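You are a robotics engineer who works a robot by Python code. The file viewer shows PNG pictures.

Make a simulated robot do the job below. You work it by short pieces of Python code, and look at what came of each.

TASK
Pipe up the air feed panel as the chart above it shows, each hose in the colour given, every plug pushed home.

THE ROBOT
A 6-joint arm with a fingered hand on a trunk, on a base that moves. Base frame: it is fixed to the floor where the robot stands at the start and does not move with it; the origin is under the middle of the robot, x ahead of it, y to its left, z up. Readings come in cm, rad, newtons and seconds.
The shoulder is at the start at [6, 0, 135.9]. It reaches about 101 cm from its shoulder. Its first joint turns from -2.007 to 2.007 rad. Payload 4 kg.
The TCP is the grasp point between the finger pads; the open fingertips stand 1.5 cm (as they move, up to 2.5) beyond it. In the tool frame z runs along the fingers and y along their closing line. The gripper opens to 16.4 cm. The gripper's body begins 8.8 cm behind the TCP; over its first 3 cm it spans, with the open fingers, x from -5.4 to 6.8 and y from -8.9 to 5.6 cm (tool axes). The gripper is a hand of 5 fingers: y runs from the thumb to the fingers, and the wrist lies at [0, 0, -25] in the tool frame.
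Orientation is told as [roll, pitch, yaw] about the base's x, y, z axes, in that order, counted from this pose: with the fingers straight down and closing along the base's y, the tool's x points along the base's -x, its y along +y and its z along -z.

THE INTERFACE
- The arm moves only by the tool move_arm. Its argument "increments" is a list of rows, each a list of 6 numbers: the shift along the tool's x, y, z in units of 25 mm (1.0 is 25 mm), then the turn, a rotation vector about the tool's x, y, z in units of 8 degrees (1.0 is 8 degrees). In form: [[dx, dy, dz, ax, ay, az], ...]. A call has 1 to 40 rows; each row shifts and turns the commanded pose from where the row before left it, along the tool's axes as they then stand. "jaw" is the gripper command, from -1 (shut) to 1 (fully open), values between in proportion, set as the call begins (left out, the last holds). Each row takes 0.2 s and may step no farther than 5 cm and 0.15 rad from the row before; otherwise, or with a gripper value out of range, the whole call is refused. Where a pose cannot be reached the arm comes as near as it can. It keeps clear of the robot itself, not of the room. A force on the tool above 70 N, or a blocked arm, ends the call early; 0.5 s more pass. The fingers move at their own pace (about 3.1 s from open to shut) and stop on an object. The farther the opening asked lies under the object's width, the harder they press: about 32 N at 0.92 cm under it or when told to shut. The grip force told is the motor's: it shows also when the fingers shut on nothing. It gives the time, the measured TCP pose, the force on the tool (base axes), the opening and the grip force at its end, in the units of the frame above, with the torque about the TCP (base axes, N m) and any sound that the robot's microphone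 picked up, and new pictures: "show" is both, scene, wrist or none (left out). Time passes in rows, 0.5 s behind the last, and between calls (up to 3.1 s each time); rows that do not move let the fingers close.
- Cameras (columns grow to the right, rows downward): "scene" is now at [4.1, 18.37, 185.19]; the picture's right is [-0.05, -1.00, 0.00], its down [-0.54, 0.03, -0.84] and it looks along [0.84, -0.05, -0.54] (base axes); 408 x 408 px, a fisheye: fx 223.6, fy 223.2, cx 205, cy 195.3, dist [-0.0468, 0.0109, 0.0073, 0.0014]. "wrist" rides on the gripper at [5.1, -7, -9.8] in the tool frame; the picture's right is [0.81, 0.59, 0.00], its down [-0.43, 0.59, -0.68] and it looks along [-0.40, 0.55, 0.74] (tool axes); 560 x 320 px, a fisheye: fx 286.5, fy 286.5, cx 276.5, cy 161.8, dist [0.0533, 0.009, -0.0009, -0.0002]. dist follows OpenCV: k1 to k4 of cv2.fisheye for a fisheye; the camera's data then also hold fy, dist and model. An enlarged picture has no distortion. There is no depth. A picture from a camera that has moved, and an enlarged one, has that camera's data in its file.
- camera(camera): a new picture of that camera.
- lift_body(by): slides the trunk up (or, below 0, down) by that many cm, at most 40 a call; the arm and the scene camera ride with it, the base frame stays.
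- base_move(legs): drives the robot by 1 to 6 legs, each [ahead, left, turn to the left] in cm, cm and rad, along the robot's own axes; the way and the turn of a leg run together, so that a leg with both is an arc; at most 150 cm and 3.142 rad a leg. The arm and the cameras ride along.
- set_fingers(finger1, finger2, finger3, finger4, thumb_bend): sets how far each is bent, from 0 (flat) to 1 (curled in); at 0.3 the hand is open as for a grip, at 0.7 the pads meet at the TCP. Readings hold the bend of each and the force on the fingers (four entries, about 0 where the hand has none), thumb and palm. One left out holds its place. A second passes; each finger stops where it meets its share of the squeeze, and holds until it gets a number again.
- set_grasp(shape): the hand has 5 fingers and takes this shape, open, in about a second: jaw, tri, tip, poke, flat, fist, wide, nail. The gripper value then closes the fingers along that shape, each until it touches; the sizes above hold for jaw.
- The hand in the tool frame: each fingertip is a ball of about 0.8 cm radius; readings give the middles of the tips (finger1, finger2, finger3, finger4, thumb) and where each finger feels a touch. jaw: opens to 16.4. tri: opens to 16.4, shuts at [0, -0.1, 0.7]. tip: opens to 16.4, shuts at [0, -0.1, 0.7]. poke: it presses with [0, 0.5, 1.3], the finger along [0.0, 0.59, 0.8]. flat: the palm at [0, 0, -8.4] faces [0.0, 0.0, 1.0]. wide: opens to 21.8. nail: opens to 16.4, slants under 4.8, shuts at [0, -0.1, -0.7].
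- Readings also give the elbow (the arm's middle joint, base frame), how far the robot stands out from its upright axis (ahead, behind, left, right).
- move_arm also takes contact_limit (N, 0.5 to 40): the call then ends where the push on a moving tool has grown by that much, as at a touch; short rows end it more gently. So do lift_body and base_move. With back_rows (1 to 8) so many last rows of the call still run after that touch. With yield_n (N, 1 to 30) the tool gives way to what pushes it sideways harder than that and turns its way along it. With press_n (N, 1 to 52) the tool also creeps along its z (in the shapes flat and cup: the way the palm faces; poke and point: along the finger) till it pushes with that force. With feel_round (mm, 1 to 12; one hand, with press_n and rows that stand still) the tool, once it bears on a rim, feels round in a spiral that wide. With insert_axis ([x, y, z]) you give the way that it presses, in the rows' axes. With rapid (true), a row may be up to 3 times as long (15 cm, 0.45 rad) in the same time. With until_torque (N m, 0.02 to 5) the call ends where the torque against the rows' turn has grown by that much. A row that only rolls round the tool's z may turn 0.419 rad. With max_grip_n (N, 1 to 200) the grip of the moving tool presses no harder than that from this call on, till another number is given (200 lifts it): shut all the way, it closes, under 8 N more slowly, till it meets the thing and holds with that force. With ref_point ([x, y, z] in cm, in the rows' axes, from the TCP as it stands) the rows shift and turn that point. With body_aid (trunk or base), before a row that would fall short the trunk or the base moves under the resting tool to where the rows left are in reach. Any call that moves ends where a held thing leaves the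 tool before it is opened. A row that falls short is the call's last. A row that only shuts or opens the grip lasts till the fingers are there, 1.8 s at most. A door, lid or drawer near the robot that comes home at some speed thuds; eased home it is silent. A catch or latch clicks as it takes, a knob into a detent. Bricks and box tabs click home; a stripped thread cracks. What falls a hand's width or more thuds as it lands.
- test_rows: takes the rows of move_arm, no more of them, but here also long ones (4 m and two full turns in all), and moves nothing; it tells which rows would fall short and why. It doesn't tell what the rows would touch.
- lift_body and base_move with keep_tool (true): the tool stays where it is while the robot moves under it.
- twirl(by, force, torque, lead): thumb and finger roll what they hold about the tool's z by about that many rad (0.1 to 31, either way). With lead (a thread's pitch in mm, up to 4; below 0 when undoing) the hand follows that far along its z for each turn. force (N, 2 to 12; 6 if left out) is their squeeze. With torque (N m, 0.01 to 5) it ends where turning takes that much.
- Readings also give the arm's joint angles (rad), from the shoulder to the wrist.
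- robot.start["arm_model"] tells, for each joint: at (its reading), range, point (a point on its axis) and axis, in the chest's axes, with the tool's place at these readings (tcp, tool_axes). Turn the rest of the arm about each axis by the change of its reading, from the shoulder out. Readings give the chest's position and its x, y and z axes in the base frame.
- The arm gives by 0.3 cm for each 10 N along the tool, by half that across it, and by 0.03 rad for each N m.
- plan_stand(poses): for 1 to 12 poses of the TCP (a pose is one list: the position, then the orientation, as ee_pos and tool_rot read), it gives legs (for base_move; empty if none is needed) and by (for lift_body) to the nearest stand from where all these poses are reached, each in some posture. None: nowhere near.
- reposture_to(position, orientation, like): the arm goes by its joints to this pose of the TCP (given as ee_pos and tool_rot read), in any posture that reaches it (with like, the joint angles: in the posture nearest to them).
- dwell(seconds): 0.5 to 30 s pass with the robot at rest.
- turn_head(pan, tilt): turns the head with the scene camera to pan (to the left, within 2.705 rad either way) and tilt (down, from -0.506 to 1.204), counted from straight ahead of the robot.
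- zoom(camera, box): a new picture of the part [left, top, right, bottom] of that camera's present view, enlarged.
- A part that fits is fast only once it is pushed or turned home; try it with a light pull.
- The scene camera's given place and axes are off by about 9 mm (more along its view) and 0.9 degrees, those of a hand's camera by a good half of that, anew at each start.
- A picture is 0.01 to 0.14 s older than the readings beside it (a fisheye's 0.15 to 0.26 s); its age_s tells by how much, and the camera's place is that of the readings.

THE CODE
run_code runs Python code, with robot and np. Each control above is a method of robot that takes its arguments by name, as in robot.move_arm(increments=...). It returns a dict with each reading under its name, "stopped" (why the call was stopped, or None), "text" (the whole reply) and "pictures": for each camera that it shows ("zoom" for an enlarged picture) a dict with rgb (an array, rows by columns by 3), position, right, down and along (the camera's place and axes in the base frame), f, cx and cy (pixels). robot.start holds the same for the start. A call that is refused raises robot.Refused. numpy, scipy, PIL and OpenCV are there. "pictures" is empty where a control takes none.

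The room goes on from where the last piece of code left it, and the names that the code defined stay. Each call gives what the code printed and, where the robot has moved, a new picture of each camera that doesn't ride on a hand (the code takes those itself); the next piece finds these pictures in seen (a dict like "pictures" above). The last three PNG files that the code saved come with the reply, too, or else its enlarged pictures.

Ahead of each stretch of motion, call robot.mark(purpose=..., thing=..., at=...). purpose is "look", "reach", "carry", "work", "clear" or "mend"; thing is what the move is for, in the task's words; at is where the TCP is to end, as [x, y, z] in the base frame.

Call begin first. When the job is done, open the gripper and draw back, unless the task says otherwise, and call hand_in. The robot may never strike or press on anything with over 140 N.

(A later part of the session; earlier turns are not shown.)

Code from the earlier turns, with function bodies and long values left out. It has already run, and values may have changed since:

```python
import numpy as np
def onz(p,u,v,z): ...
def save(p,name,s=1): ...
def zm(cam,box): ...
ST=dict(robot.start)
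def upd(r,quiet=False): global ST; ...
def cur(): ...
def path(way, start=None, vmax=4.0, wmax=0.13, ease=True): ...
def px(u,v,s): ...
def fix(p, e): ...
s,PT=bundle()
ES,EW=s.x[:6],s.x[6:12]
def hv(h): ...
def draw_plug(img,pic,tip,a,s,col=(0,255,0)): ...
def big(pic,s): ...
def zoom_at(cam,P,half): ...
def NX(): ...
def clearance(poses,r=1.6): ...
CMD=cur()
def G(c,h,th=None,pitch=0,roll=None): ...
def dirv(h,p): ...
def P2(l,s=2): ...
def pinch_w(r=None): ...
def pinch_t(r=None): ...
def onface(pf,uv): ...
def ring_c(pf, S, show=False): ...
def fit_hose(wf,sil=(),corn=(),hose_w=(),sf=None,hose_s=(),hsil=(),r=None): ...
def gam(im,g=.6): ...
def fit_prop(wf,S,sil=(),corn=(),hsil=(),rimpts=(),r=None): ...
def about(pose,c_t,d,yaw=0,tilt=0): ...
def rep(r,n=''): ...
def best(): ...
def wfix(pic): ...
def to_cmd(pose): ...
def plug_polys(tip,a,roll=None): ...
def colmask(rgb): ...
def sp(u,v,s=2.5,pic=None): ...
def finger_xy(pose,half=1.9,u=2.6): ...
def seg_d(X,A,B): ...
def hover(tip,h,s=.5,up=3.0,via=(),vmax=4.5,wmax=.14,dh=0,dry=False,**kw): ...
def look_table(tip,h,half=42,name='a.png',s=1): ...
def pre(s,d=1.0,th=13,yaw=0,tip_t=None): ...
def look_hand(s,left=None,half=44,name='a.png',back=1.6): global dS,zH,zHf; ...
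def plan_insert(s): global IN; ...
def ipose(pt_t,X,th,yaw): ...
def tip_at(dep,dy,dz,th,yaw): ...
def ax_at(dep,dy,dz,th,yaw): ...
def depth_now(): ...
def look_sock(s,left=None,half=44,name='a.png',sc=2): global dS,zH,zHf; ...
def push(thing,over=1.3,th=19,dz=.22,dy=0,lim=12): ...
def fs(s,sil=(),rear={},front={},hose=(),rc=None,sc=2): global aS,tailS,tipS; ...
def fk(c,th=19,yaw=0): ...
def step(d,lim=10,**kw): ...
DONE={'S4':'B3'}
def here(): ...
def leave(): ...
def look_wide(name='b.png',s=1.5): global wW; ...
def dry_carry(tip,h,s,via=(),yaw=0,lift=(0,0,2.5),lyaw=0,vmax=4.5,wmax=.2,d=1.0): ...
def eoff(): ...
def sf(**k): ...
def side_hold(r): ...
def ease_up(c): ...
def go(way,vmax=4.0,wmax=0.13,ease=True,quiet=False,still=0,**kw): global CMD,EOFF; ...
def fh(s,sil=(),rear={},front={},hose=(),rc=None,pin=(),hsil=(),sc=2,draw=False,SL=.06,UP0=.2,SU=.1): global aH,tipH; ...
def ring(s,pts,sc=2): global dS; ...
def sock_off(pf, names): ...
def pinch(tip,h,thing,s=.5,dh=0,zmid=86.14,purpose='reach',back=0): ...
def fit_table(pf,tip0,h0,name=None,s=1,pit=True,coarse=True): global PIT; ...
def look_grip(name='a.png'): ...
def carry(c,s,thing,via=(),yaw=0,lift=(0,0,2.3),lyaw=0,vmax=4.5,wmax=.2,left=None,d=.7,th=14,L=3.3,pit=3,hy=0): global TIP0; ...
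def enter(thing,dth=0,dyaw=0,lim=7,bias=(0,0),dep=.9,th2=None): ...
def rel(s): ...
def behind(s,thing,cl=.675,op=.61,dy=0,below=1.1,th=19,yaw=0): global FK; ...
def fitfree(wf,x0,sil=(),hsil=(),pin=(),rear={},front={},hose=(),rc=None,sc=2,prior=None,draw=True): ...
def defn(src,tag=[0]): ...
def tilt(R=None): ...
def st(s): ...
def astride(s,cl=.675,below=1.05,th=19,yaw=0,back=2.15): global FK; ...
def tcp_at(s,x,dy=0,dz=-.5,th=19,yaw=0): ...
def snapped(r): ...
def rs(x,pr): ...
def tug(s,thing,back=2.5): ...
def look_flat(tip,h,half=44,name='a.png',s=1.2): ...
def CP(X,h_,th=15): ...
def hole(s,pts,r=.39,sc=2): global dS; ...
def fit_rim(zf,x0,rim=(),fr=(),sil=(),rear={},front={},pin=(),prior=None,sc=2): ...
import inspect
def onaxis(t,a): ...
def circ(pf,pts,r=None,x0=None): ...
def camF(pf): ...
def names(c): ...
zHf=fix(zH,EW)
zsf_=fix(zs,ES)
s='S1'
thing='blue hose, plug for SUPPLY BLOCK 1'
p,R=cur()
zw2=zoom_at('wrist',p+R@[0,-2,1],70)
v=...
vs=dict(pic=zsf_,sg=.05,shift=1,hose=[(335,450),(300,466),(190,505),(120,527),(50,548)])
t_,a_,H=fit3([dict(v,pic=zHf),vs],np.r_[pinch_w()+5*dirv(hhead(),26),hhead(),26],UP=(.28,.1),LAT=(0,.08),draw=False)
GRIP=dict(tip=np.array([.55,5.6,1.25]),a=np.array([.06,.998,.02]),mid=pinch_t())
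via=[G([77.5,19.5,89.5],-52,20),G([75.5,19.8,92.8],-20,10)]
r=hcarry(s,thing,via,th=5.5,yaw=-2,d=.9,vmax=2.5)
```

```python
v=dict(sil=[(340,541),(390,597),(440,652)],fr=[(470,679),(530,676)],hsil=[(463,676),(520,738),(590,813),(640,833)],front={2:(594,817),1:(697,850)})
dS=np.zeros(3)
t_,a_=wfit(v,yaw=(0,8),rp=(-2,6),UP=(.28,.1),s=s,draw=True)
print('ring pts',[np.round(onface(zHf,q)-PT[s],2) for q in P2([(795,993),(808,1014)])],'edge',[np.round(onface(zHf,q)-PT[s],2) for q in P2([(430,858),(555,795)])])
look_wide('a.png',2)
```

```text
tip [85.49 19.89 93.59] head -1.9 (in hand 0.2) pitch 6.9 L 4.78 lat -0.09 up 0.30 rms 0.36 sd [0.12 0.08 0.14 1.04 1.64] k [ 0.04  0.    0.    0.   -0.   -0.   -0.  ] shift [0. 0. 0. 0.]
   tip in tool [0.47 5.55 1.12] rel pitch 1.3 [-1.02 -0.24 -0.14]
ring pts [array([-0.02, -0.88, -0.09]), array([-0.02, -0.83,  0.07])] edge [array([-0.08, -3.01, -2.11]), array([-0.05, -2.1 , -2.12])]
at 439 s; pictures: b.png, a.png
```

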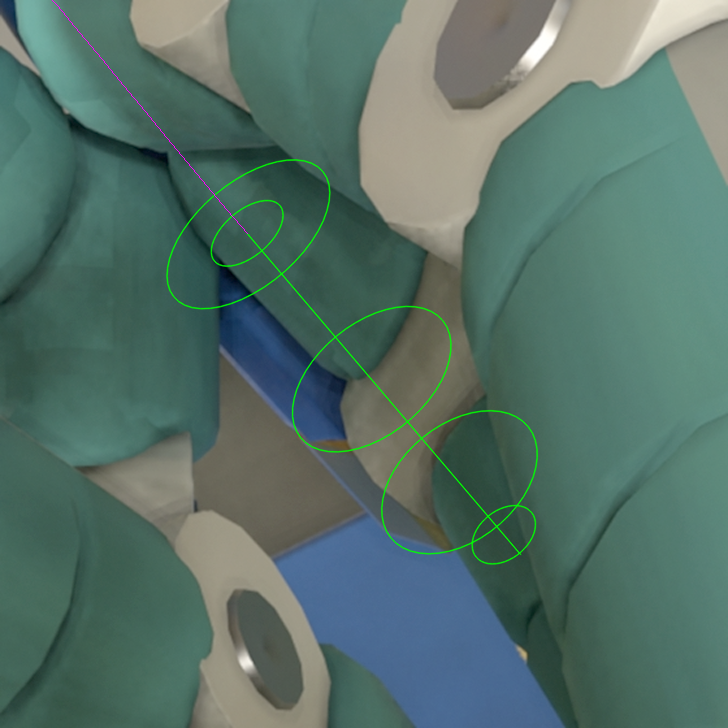

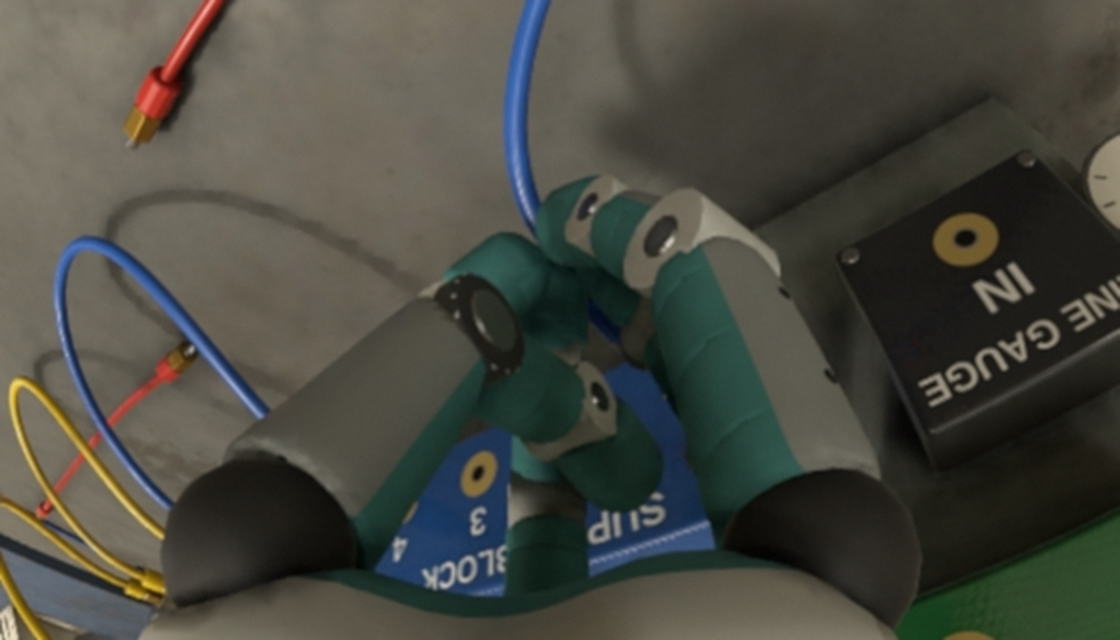

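```python
defn('''
def socks(s,names):
    global dS
    A=[np.eye(3)/.12];b=[np.zeros(3)]
    for n in names:
        zf=fix(zoom_at('wrist',PT[n],34),EW);d,k=sock_off(zf,[n])
        if k<12: continue
        ry=PT[n]-zf['position'];ry/=ry[0];w=1/(.035 if k>40 else .06)
        A.append(w*np.array([[-ry[1],1,0],[-ry[2],0,1]]));b.append(w*d[1:])
    dS=np.linalg.lstsq(np.vstack(A),np.concatenate(b),rcond=None)[0];print('   dS',np.round(dS,2))
''')
socks(s,['LG','S3'])
print(np.round(t_-PT[s]-dS,2))
t_,a_=wfit(v,yaw=(0,8),rp=(-2,6),UP=(.28,.1),s=s,dep=rel(s)[0]+4.95)
```

```text
ring off [ 0.05  -0.241] pts 70 / 90
   ring off [ 0.02  -0.252] pts 86 / 89
   dS [-0.03  0.05 -0.21]
[-0.99 -0.28  0.07]
tip [85.59 19.83 93.49] head -2.3 (in hand -0.3) pitch 6.0 L 4.87 lat -0.07 up 0.34 rms 0.41 sd [0.1  0.07 0.12 1.01 1.72] k [ 0.039  0.     0.     0.    -0.    -0.    -0.   ] shift [0. 0. 0. 0.]
   tip in tool [0.42 5.64 1.23] rel pitch 0.4 [-0.89 -0.34 -0.04]
at 439 s; pictures: 1362_zoom.png, 1364_zoom.png
```

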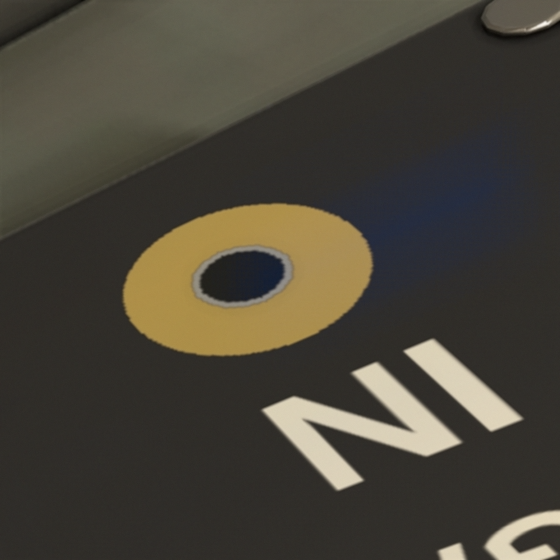

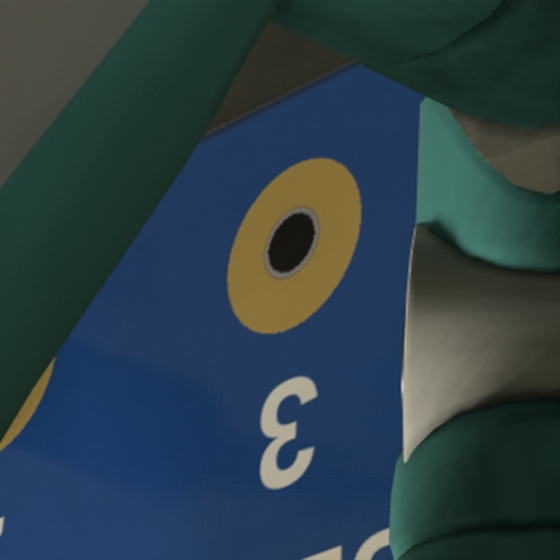

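```python
defn('''
def tipnow(s):
    p,R=cur();return p+R@GRIP['tip']-PT[s]-dS
def aim(s,thing,names,d=.42):
    e=tipnow(s);mv=(-d-e@NX())*NX()-(e-(e@NX())*NX())
    robot.mark(purpose='carry',thing=thing,at=[float(x) for x in CMD[0]+mv])
    r=go([(CMD[0]+mv,CMD[1])],vmax=.5,ease=False,still=2);socks(s,names);e=tipnow(s);print('   tip',np.round(e,2));return e
def feed(s,thing,dep=.72,lim=5,gain=1.,bias=(0,0)):
    global dS
    e=tipnow(s);d=e@NX();lat=-(e-d*NX())*gain+[0,*bias];p0,R_=CMD
    ps=[(p0+lat,R_)]*(2 if np.linalg.norm(lat)>.1 else 0)+[(p0+lat+x*NX(),R_) for x in np.linspace(0,dep-d,int(np.ceil((dep-d)/.3))+1)[1:]]
    robot.mark(purpose='work',thing=thing,at=[float(x) for x in ps[-1][0]])
    r=run(ps,1,contact_limit=lim);st(s);dS_=dS.copy();hlook(s);dS=dS_
    p,R=cur();q=pinch_w()+R@(GRIP['tip']-GRIP['mid'])-PT[s]-dS;print('   tip by fingers',np.round(q,2));return q@NX()
''')
setgrip(t_,a_);GRIP['tip']=np.array([.44,5.61,1.19])
e=aim(s,thing,['LG','S3'])
d=feed(s,thing)
```

```text
t 439.9 4 | stop:  | pos [80.42, 20.15, 94.15] err [ 0.12 -0.12 -0.24] F [-0.4, 0.2, -0.8] ff [0.0, 0.0, 0.1, 0.0, 0.1] j6 0.721 []
   ring off [-0.174  0.073] pts 90 / 90
   ring off [0.096 0.14 ] pts 90 / 90
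   dS [ 0.17 -0.11 -0.03]
   tip [-0.55  0.21 -0.19]
t 442.1 8 | stop: stopped in row 8: the force on the tool changed by as much as was aske | pos [81.22, 19.94, 94.28] err [0. 0. 0.] F [-2.7, 0.8, -0.3] ff [0.1, 0.0, 0.1, 0.1, 0.0] j6 0.747 []
   tips [[0.85, 0.6, 0.67], [-0.74, 0.47, 0.99]] touch [0, 0] bend [0.69, 0.68] rel [-4.85 -0.07 -0.2 ] tcp -5.29 th 5.4
   no ring
   tip by fingers [-0.01 -0.28  0.01]
at 442 s; pictures: scene, a.png
```

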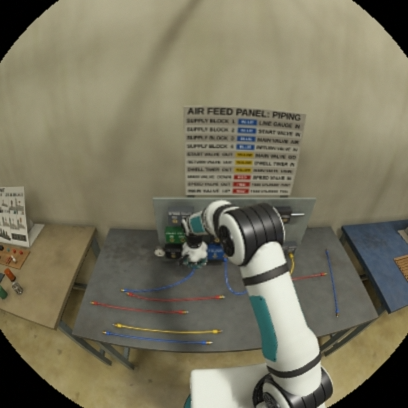

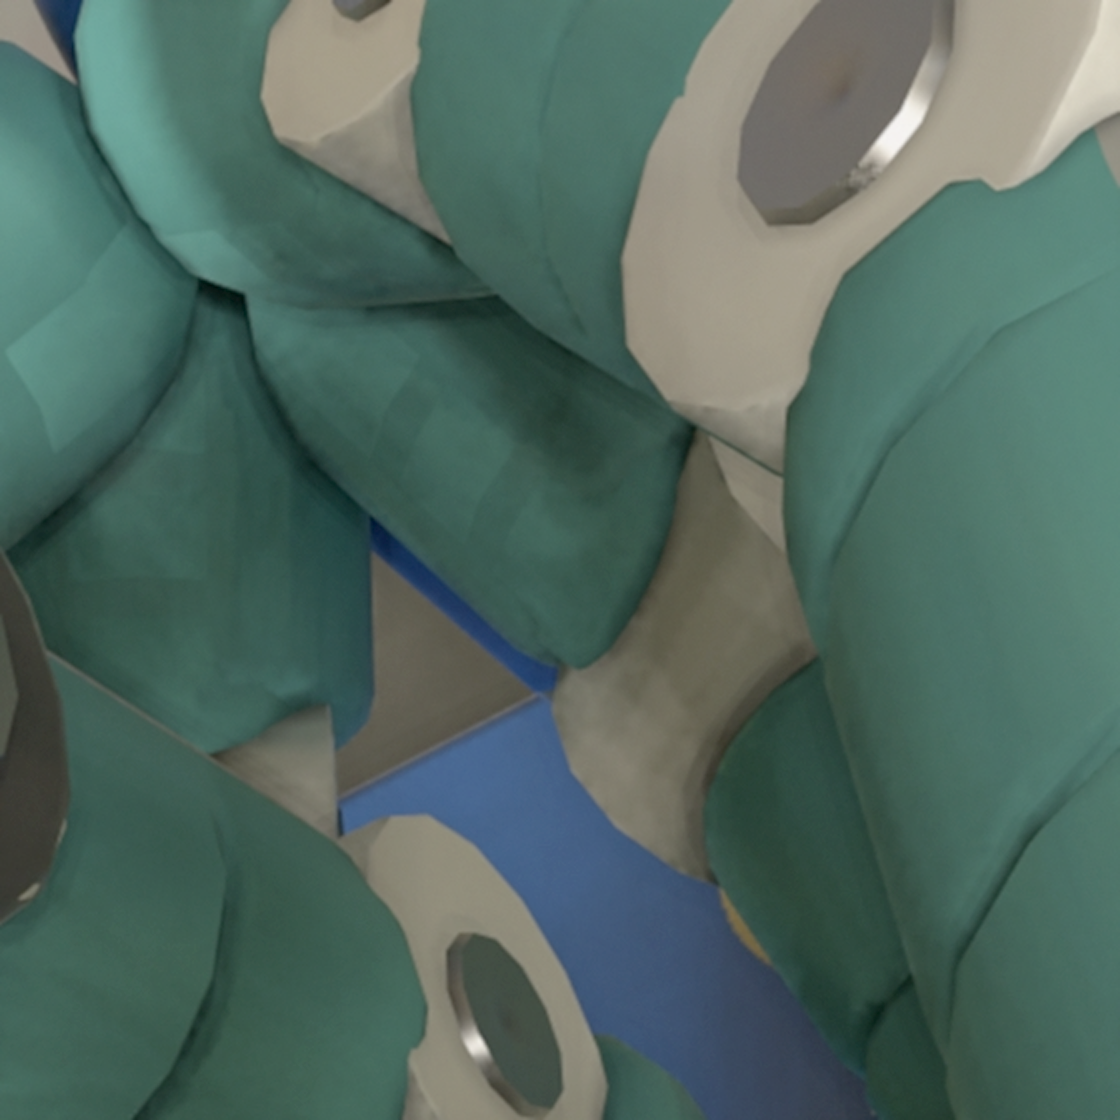

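```python
socks(s,['LG','S3']);print(rel(s),ST['fingertips'][:4],np.round(tipnow(s),2))
v=dict(sil=[(372,549),(430,600),(490,652),(530,688)],fr=[(541,693),(555,687)],rim=[(378,553)][:0] or [(373,530)])
v.pop('rim')
t_,a_=wfit(v,yaw=(4,8),rp=(-1,5),UP=(.32,.1),s=s,dep=0,draw=True)
```

```text
ring off [-0.075  0.026] pts 90 / 90
   ring off [0.231 0.022] pts 42 / 42
   dS [ 0.18 -0.   -0.12]
[-4.86 -0.17 -0.11] [[0.97, -0.33, 0.72], [0.85, 0.6, 0.67], [-0.74, 0.47, 0.99], [-0.51, -0.57, 0.52]] [ 0.24 -0.08  0.01]
tip [86.72 20.25 93.84] head 4.6 (in hand 6.5) pitch 7.1 L 4.90 lat -0.02 up 0.28 rms 0.27 sd [0.09 0.13 0.21 1.89 3.02] k [ 0.041 -0.    -0.    -0.     0.     0.     0.   ] shift [0. 0. 0. 0.]
   tip in tool [0.62 5.41 0.94] rel pitch 1.7 [0.03 0.12 0.23]
at 442 s; pictures: b.png
```

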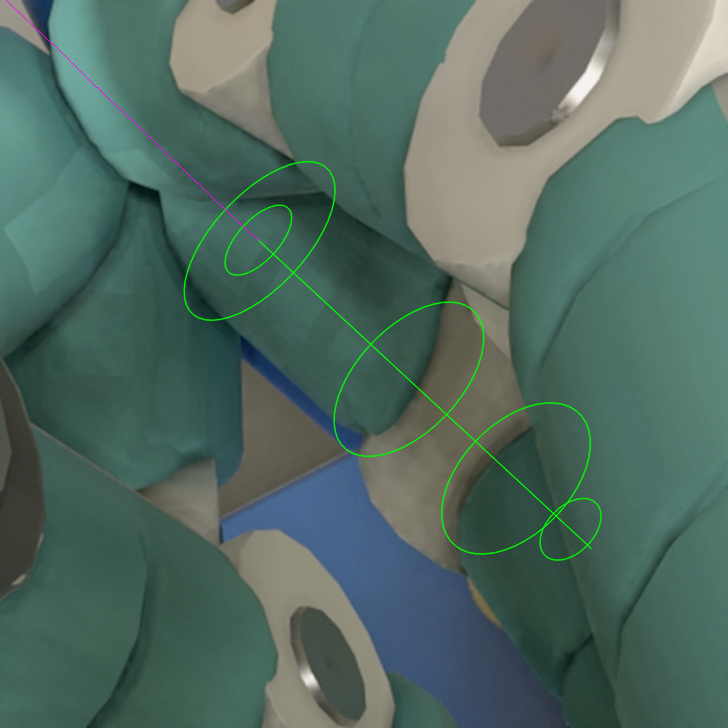

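```python
p0,R_=CMD
robot.mark(purpose='mend',thing=thing,at=[float(x) for x in p0-.65*NX()])
r=run([(p0-.4*NX(),R_),(p0-.65*NX()+[0,.1,0],R_)],2);st(s);hlook(s);socks(s,['LG','S3']);print(r['fingertips'][:4],rel(s),np.round(tipnow(s),2))
```

```text
t 442.9 4 | stop:  | pos [80.78, 20.16, 94.2] err [ 0.21  0.1  -0.08] F [0.1, 0.5, 0.3] ff [0.0, 0.1, 0.0, 0.1, 0.1] j6 0.735 []
   tips [[0.79, 0.7, 0.73], [-0.66, 0.55, 0.98]] touch [0, 0] bend [0.68, 0.67] rel [-5.21  0.05 -0.2 ] tcp -5.73 th 5.4
   ring off [ 0.147 -0.174] pts 8 / 8
   ring off [ 0.172 -0.171] pts 67 / 82
   ring off [ 0.137 -0.16 ] pts 74 / 90
   dS [-0.03  0.16 -0.14]
[[0.87, -0.46, 0.72], [0.79, 0.7, 0.73], [-0.66, 0.55, 0.98], [-0.47, -0.44, 0.44]] [-5.   -0.11 -0.19] [ 0.01 -0.03 -0.06]
at 443 s; pictures: scene, a.png
```

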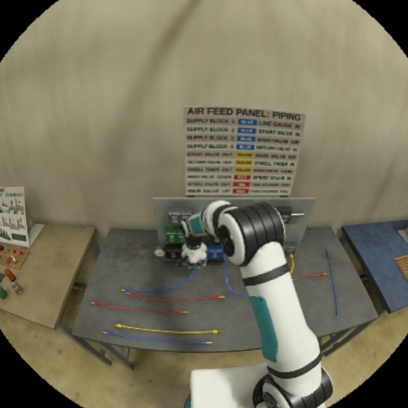

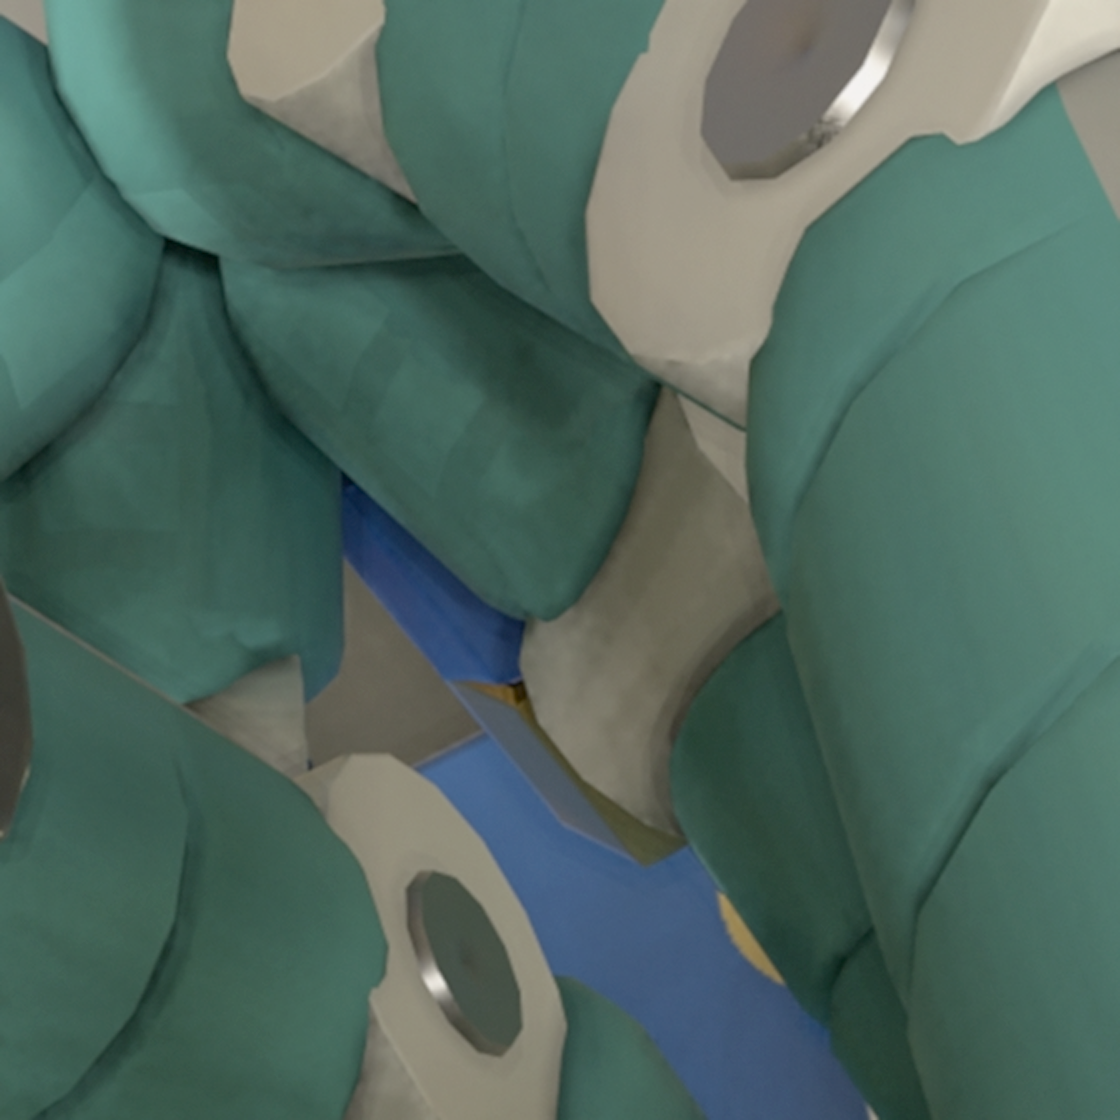

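```python
v=dict(sil=[(345,556),(390,612),(432,664)],fr=[(448,682),(500,685),(520,681)],hsil=[(452,688),(510,760),(558,821)],front={2:(561,824),1:(645,865)},rear={1:(521,709)})
t_,a_=wfit(v,yaw=(-5,10),rp=(0,10),UP=(.5,.2),s=s,draw=True)
t2,a2=wfit(v,yaw=(-5,10),rp=(0,10),UP=(.5,.2),s=s,dep=rel(s)[0]+4.75)
```

```text
tip [86.41 19.65 93.6 ] head -5.3 (in hand -3.2) pitch 8.1 L 4.94 lat -0.05 up 0.52 rms 0.39 sd [0.13 0.08 0.13 0.71 1.19] k [ 0.04  0.    0.    0.   -0.   -0.   -0.  ] shift [0. 0. 0. 0.]
   tip in tool [-0.17  5.57  1.13] rel pitch 2.7 [-0.07 -0.64  0.  ]
tip [86.3  19.71 93.7 ] head -5.2 (in hand -3.1) pitch 8.1 L 4.83 lat -0.09 up 0.41 rms 0.45 sd [0.1  0.07 0.1  0.73 1.2 ] k [0.04  0.001 0.    0.    0.    0.    0.   ] shift [0. 0. 0. 0.]
   tip in tool [-0.11  5.47  1.02] rel pitch 2.7 [-0.18 -0.58  0.11]
at 443 s; pictures: b.png
```

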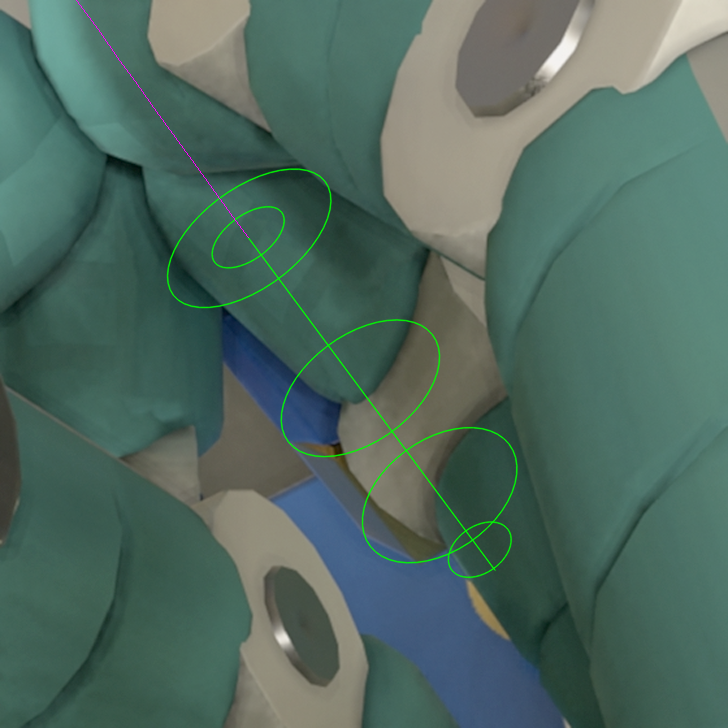

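```python
setgrip((t_+2*t2)/3,a2)
e=aim(s,thing,['LG','S3'],d=.35);dS_=dS.copy();hlook(s);dS=dS_;print(ST['fingertips'][:4])
```

```text
t 443.8 4 | stop:  | pos [80.5, 20.72, 94.17] err [ 0.13  0.06 -0.04] F [-0.1, -0.7, -0.5] ff [0.0, 0.1, 0.0, 0.1, 0.1] j6 0.733 []
   ring off [-0.041  0.096] pts 90 / 90
   ring off [0.135 0.097] pts 71 / 76
   dS [ 0.12 -0.01  0.  ]
   tip [-0.57  0.13 -0.1 ]
   ring off [0.05  0.097] pts 32 / 32
[[0.87, -0.46, 0.72], [0.79, 0.7, 0.73], [-0.66, 0.55, 0.98], [-0.47, -0.44, 0.44]]
at 444 s; pictures: scene, a.png
```

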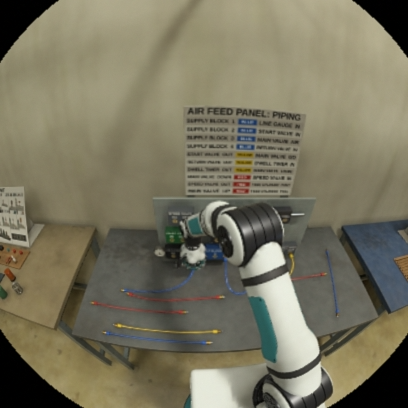

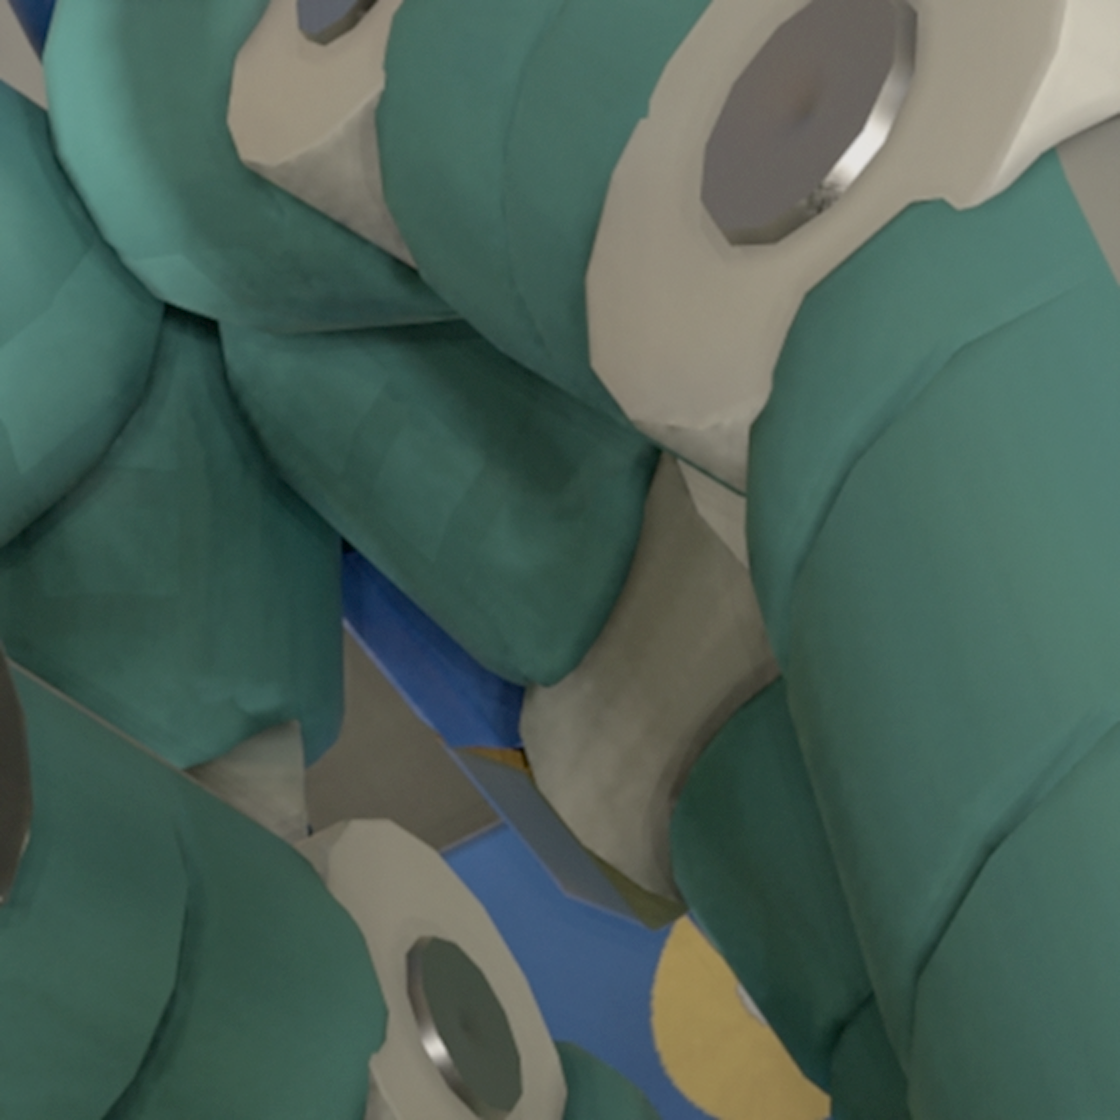

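```python
d=feed(s,thing,gain=.6,lim=5);socks(s,['LG','S3']);print(rel(s),ST['fingertips'][:4],np.round(tipnow(s),2))
```

```text
t 445.6 6 | stop: stopped in row 6: the force on the tool changed by as much as was aske | pos [81.35, 20.43, 94.15] err [0. 0. 0.] F [-2.8, -0.5, -0.1] ff [0.0, 0.0, 0.1, 0.0, 0.0] j6 0.764 []
   tips [[0.79, 0.7, 0.73], [-0.66, 0.55, 0.98]] touch [0, 0] bend [0.69, 0.68] rel [-4.58  0.32 -0.39] tcp -5.17 th 4.9
   ring off [ 0.026 -0.043] pts 30 / 30
   tip by fingers [ 0.28 -0.15 -0.17]
   ring off [ 0.008 -0.041] pts 82 / 90
   ring off [ 0.052 -0.039] pts 39 / 39
   dS [ 0.02  0.02 -0.05]
[-4.48  0.3  -0.33] [[0.87, -0.46, 0.72], [0.79, 0.7, 0.73], [-0.66, 0.55, 0.98], [-0.5, -0.54, 0.54]] [ 0.37 -0.18 -0.11]
at 446 s; pictures: scene, a.png
```

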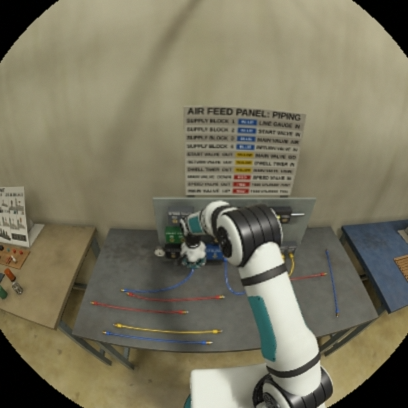

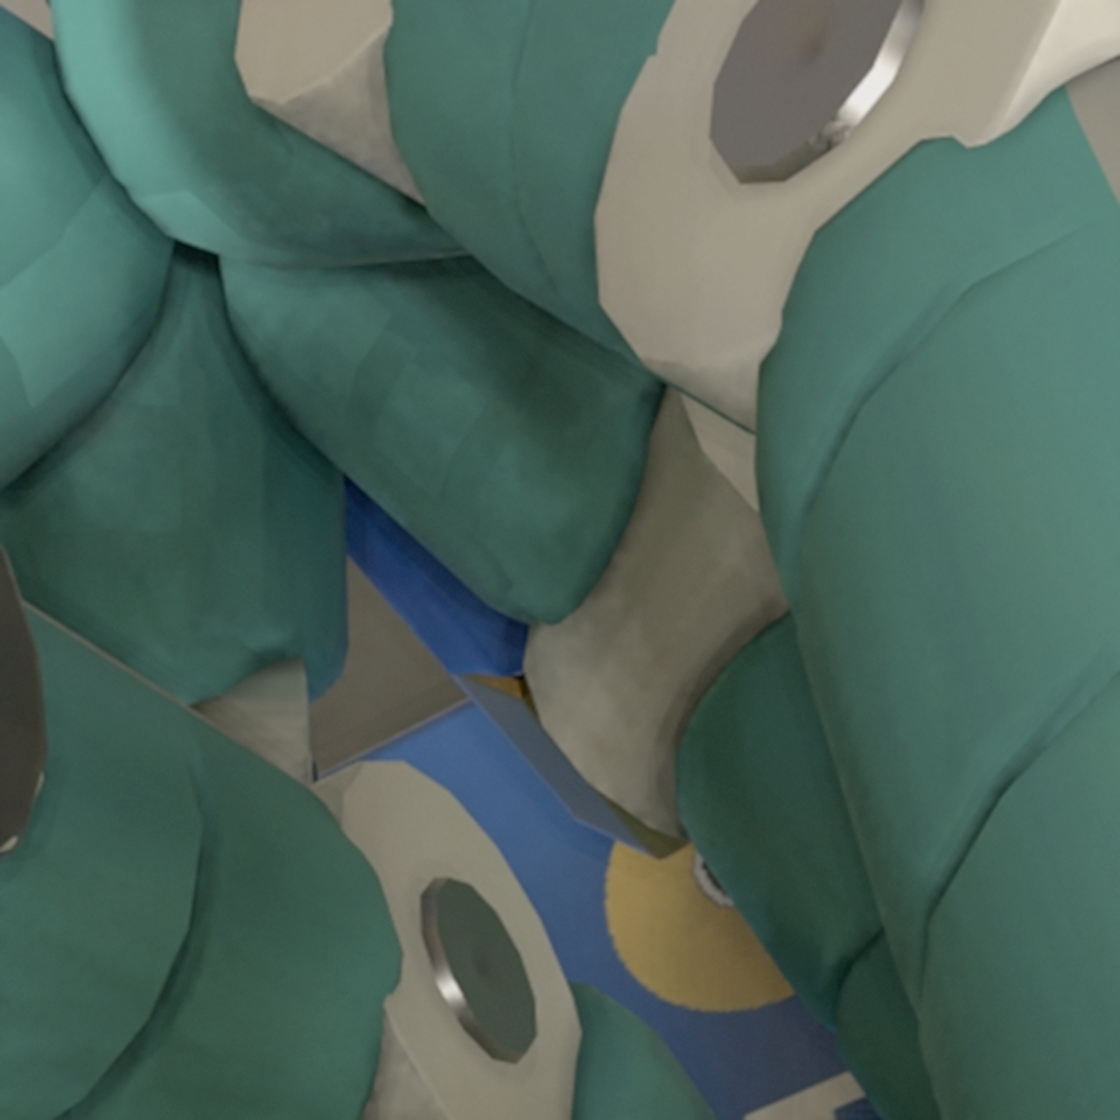

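```python
defn('''
def hhome(s,thing,y=.12,z=.3,fw=1.7,lim=14,th=None):
    q=rel(s);d=np.array([0,y-q[1],z-q[2]]);pt=pinch_t();dt=0 if th is None else min(tilt()-th,0)
    way=[about(CMD,pt,.25*NX()+d*.75,0,dt*.6),about(CMD,pt,.9*NX()+d,0,dt),about(CMD,pt,fw*NX()+d,0,dt)]
    print(clearance([(way[-1][0]-.6*NX(),way[-1][1])],(1.,1.)))
    robot.mark(purpose='work',thing=thing,at=[float(x) for x in way[-1][0]])
    r=go(way,vmax=.35,wmax=.04,ease=False,contact_limit=lim);st(s);print('   snapped',snapped(r));return snapped(r)
''')
ok=hhome(s,thing,z=.25,th=11)
if ok:
    print('pull',hout(s,thing,side=0.));DONE[s]='B2'
    zs=zm('scene',[100,235,220,335]);zsf=fix(zs,ES);save(big(zs,2.5),'b.png')
else: hlook(s)
```

```text
{'table': (7.89, 'f1', 0), 'panel': (3.76, 'body', 0), 'blocks': (0.57, 'f2', 0), 'barrel': (11.29, 'wrist', 0)}
t 447.2 6 | stop:  | pos [82.48, 20.25, 94.6] err [-0.49  0.04 -0.05] F [-13.1, 1.7, 1.2] ff [0.0, 7.0, 0.1, 0.1, 0.1] j6 0.651 ['heard: snap']
   tips [[0.72, 0.31, 0.62], [-0.85, 0.27, 0.91]] touch [[0.66, 0.51, 0.82], None] bend [0.71, 0.69] rel [-3.63  0.01  0.22] tcp -4.03 th 10.7
   snapped True
t 448.1 3 | stop:  | pos [81.35, 20.41, 94.75] err [0.29 0.15 0.1 ] F [4.3, -0.3, -0.5] ff [0.1, 0.1, 0.0, 0.1, 0.0] j6 0.606 []
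   tips [[0.57, 0.9, 0.8], [-0.82, 0.77, 1.17]] touch [0, 0] bend [0.68, 0.66] rel [-4.18  0.08  0.27] tcp -5.17 th 11.6
t 449.3 fingers | stop:  | pos [81.08, 20.38, 94.8] err [0.02 0.12 0.15] F [-0.3, -0.3, 0.5] ff [0.1, 0.0, 0.0, 0.1, 0.1] j6 0.607 []
   ring off [-0.003 -0.018] pts 35 / 51
pull 4.3
at 449 s; pictures: scene, a.png, b.png
```

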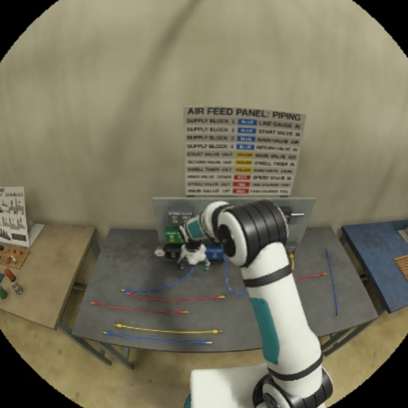

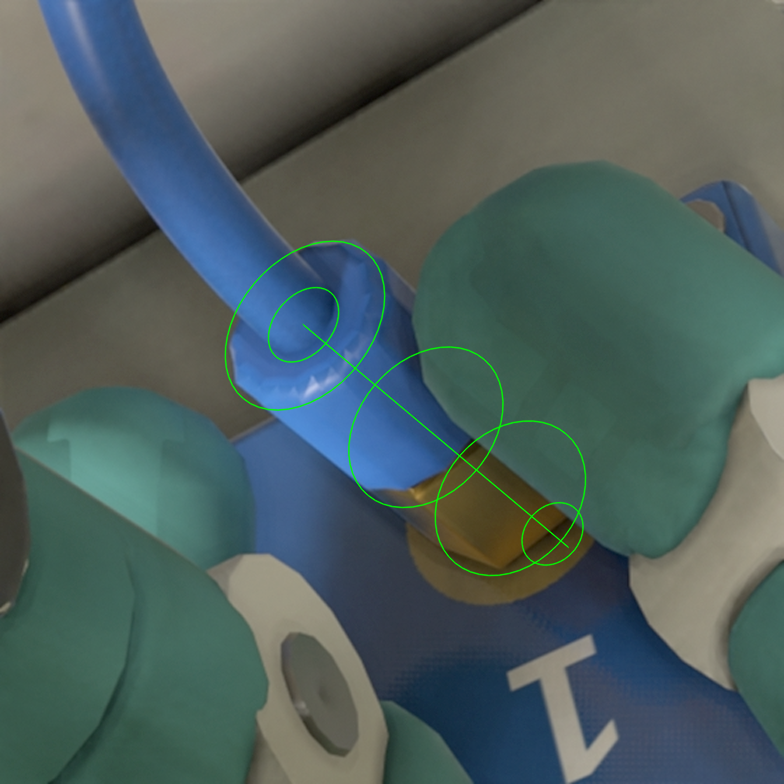

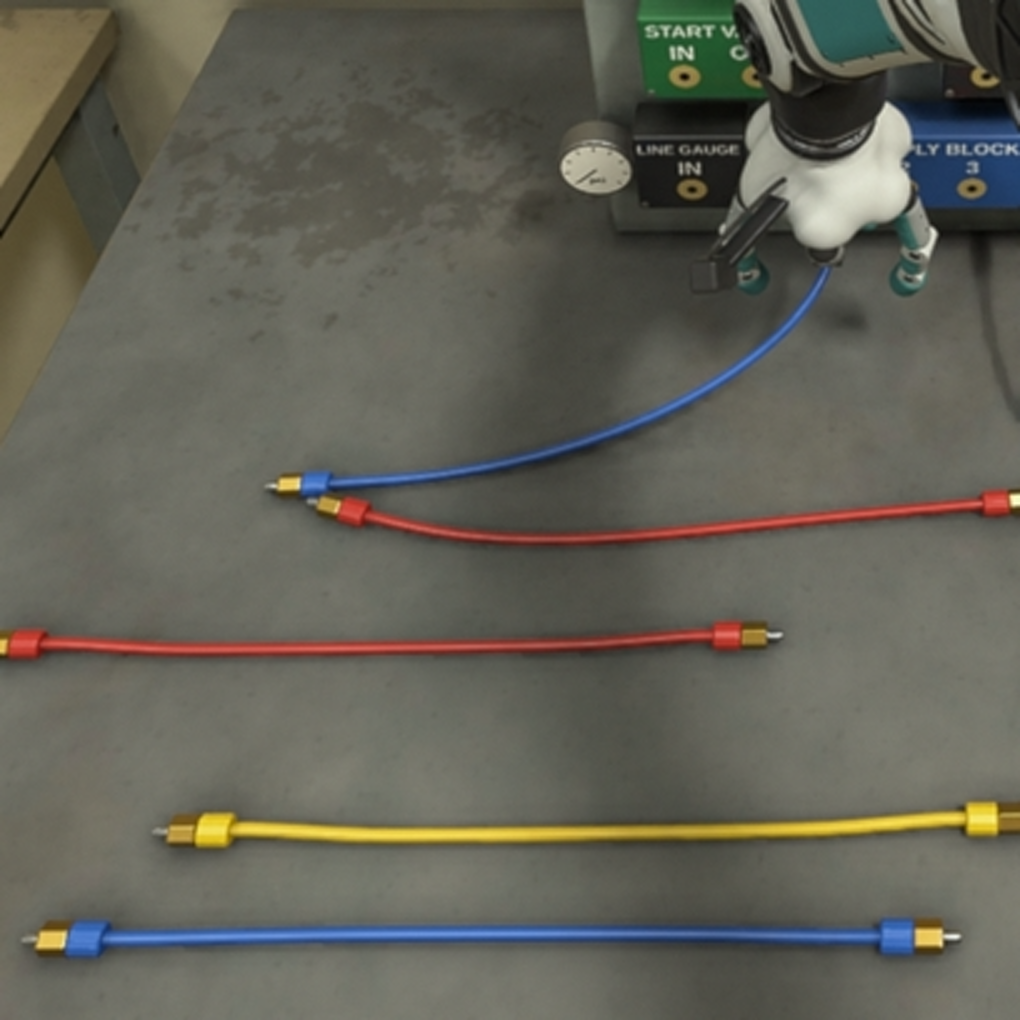

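```python
a_=sp(265,487);b_=sp(330,484);tip=a_;h=float(np.degrees(np.arctan2(*(a_-b_)[[1,0]])));print(tip,h)
for uv in((330,484),(380,483),(430,479),(480,471),(530,460)): print('blue',np.round(onz(zsf,*px(*uv,2.5),85.45),1))
for uv in((307,501),(368,515),(400,525),(450,534),(500,539),(550,540)): print('red',np.round(onz(zsf,*px(*uv,2.5),85.5),1))
z=fix(zoom_at('scene',tip-4*hv(h),15),ES);im=big(z,2);draw_plug(im,z,tip,hv(h),2);save(im,'b.png')
TH=12;s='LG';thing='blue hose, second plug for LINE GAUGE IN'
p,R=here();via=[(p+[-1.5,0,3.6],R),G([75,33,97],35),G([72.5,46,92],h-6)]
hover(tip-6*hv(h),h,s=-.75,up=2.2,via=via,wmax=.148,dh=0,dry=True)
```

```text
[71.421 54.763 85.754] 90.89709964603763
blue [71.7 51.  85.4]
blue [71.6 48.  85.4]
blue [71.8 45.  85.4]
blue [72.2 42.1 85.4]
blue [72.8 39.2 85.4]
red [70.6 52.1 85.5]
red [69.6 48.2 85.5]
red [68.9 46.2 85.5]
red [68.3 43.1 85.5]
red [67.9 40.1 85.5]
red [67.7 37.1 85.5]
14 rows {'table': (1.53, 'f1', 13), 'panel': (4.58, 'f2', 0), 'blocks': (1.36, 'f2', 0), 'barrel': (11.61, 'body', 0)}
every row is in reach
fingertips at the last pose, as now bent (base frame): [[65.8, 40.4, 86.6], [69.8, 44.6, 88.4], [73.6, 45.0, 88.2], [77.2, 40.7, 86.7], [71.6, 44.0, 93.0]]
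at 449 s; pictures: scene, b.png
```

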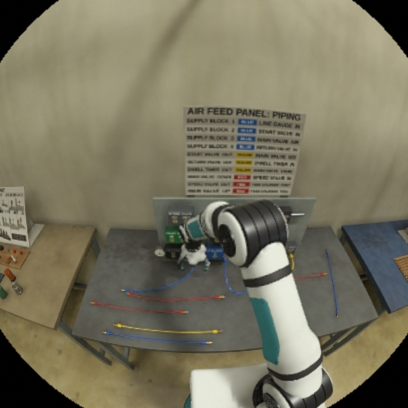

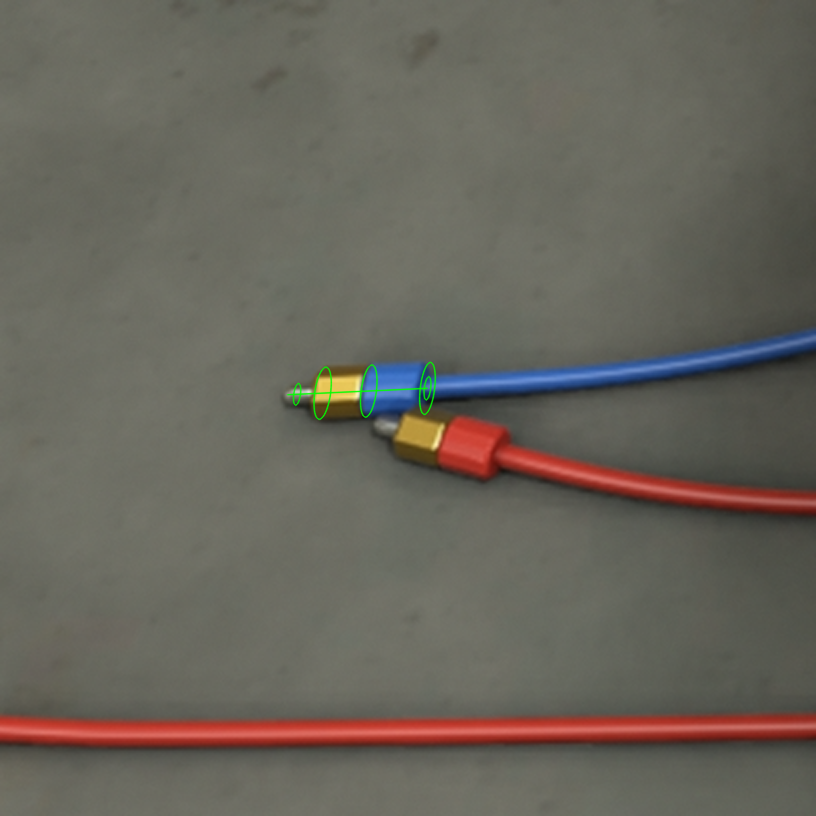

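```python
defn(inspect.getsource(hover).replace("(3.1,2.9)","(3.1,SIDE)"));SIDE=11.7
A_=G([72.15,44.3,86.08],h);B_=G([76.4,44.6,86.08],h-3)
robot.mark(purpose='reach',thing=thing,at=[float(x) for x in B_[0]])
way=[to_cmd(w) for w in via[:2]+[G([72.3,43.5,91.5],h-5),(A_[0]+[0,0,1.5],A_[1])]]
print(clearance(path(way,CMD,4.5,.148)+[A_,B_],(3.1,11.7)))
r=go(way,4.5,.148,still=1);print(r['bend'],np.round([cur()[0]+cur()[1]@q for q in r['fingertips'][:4]],2).tolist())
look_wide('a.png',2)
```

```text
{'table': (0.26, 'f2', 14), 'panel': (2.55, 'f4', 15), 'blocks': (1.36, 'f2', 0), 'barrel': (11.61, 'body', 0)}
t 452.8 15 | stop:  | pos [72.48, 42.08, 87.91] err [ 0.32 -0.13  0.13] F [0.6, -0.5, -0.9] ff [0.0, 0.0, 0.0, 0.0, 0.0] j6 0.677 []
[0.05, 0.59, 0.59, 0.05, 1.0] [[61.42, 38.22, 88.11], [70.64, 44.7, 87.7], [74.24, 44.68, 87.79], [83.64, 38.54, 88.15]]
at 453 s; pictures: scene, a.png
```

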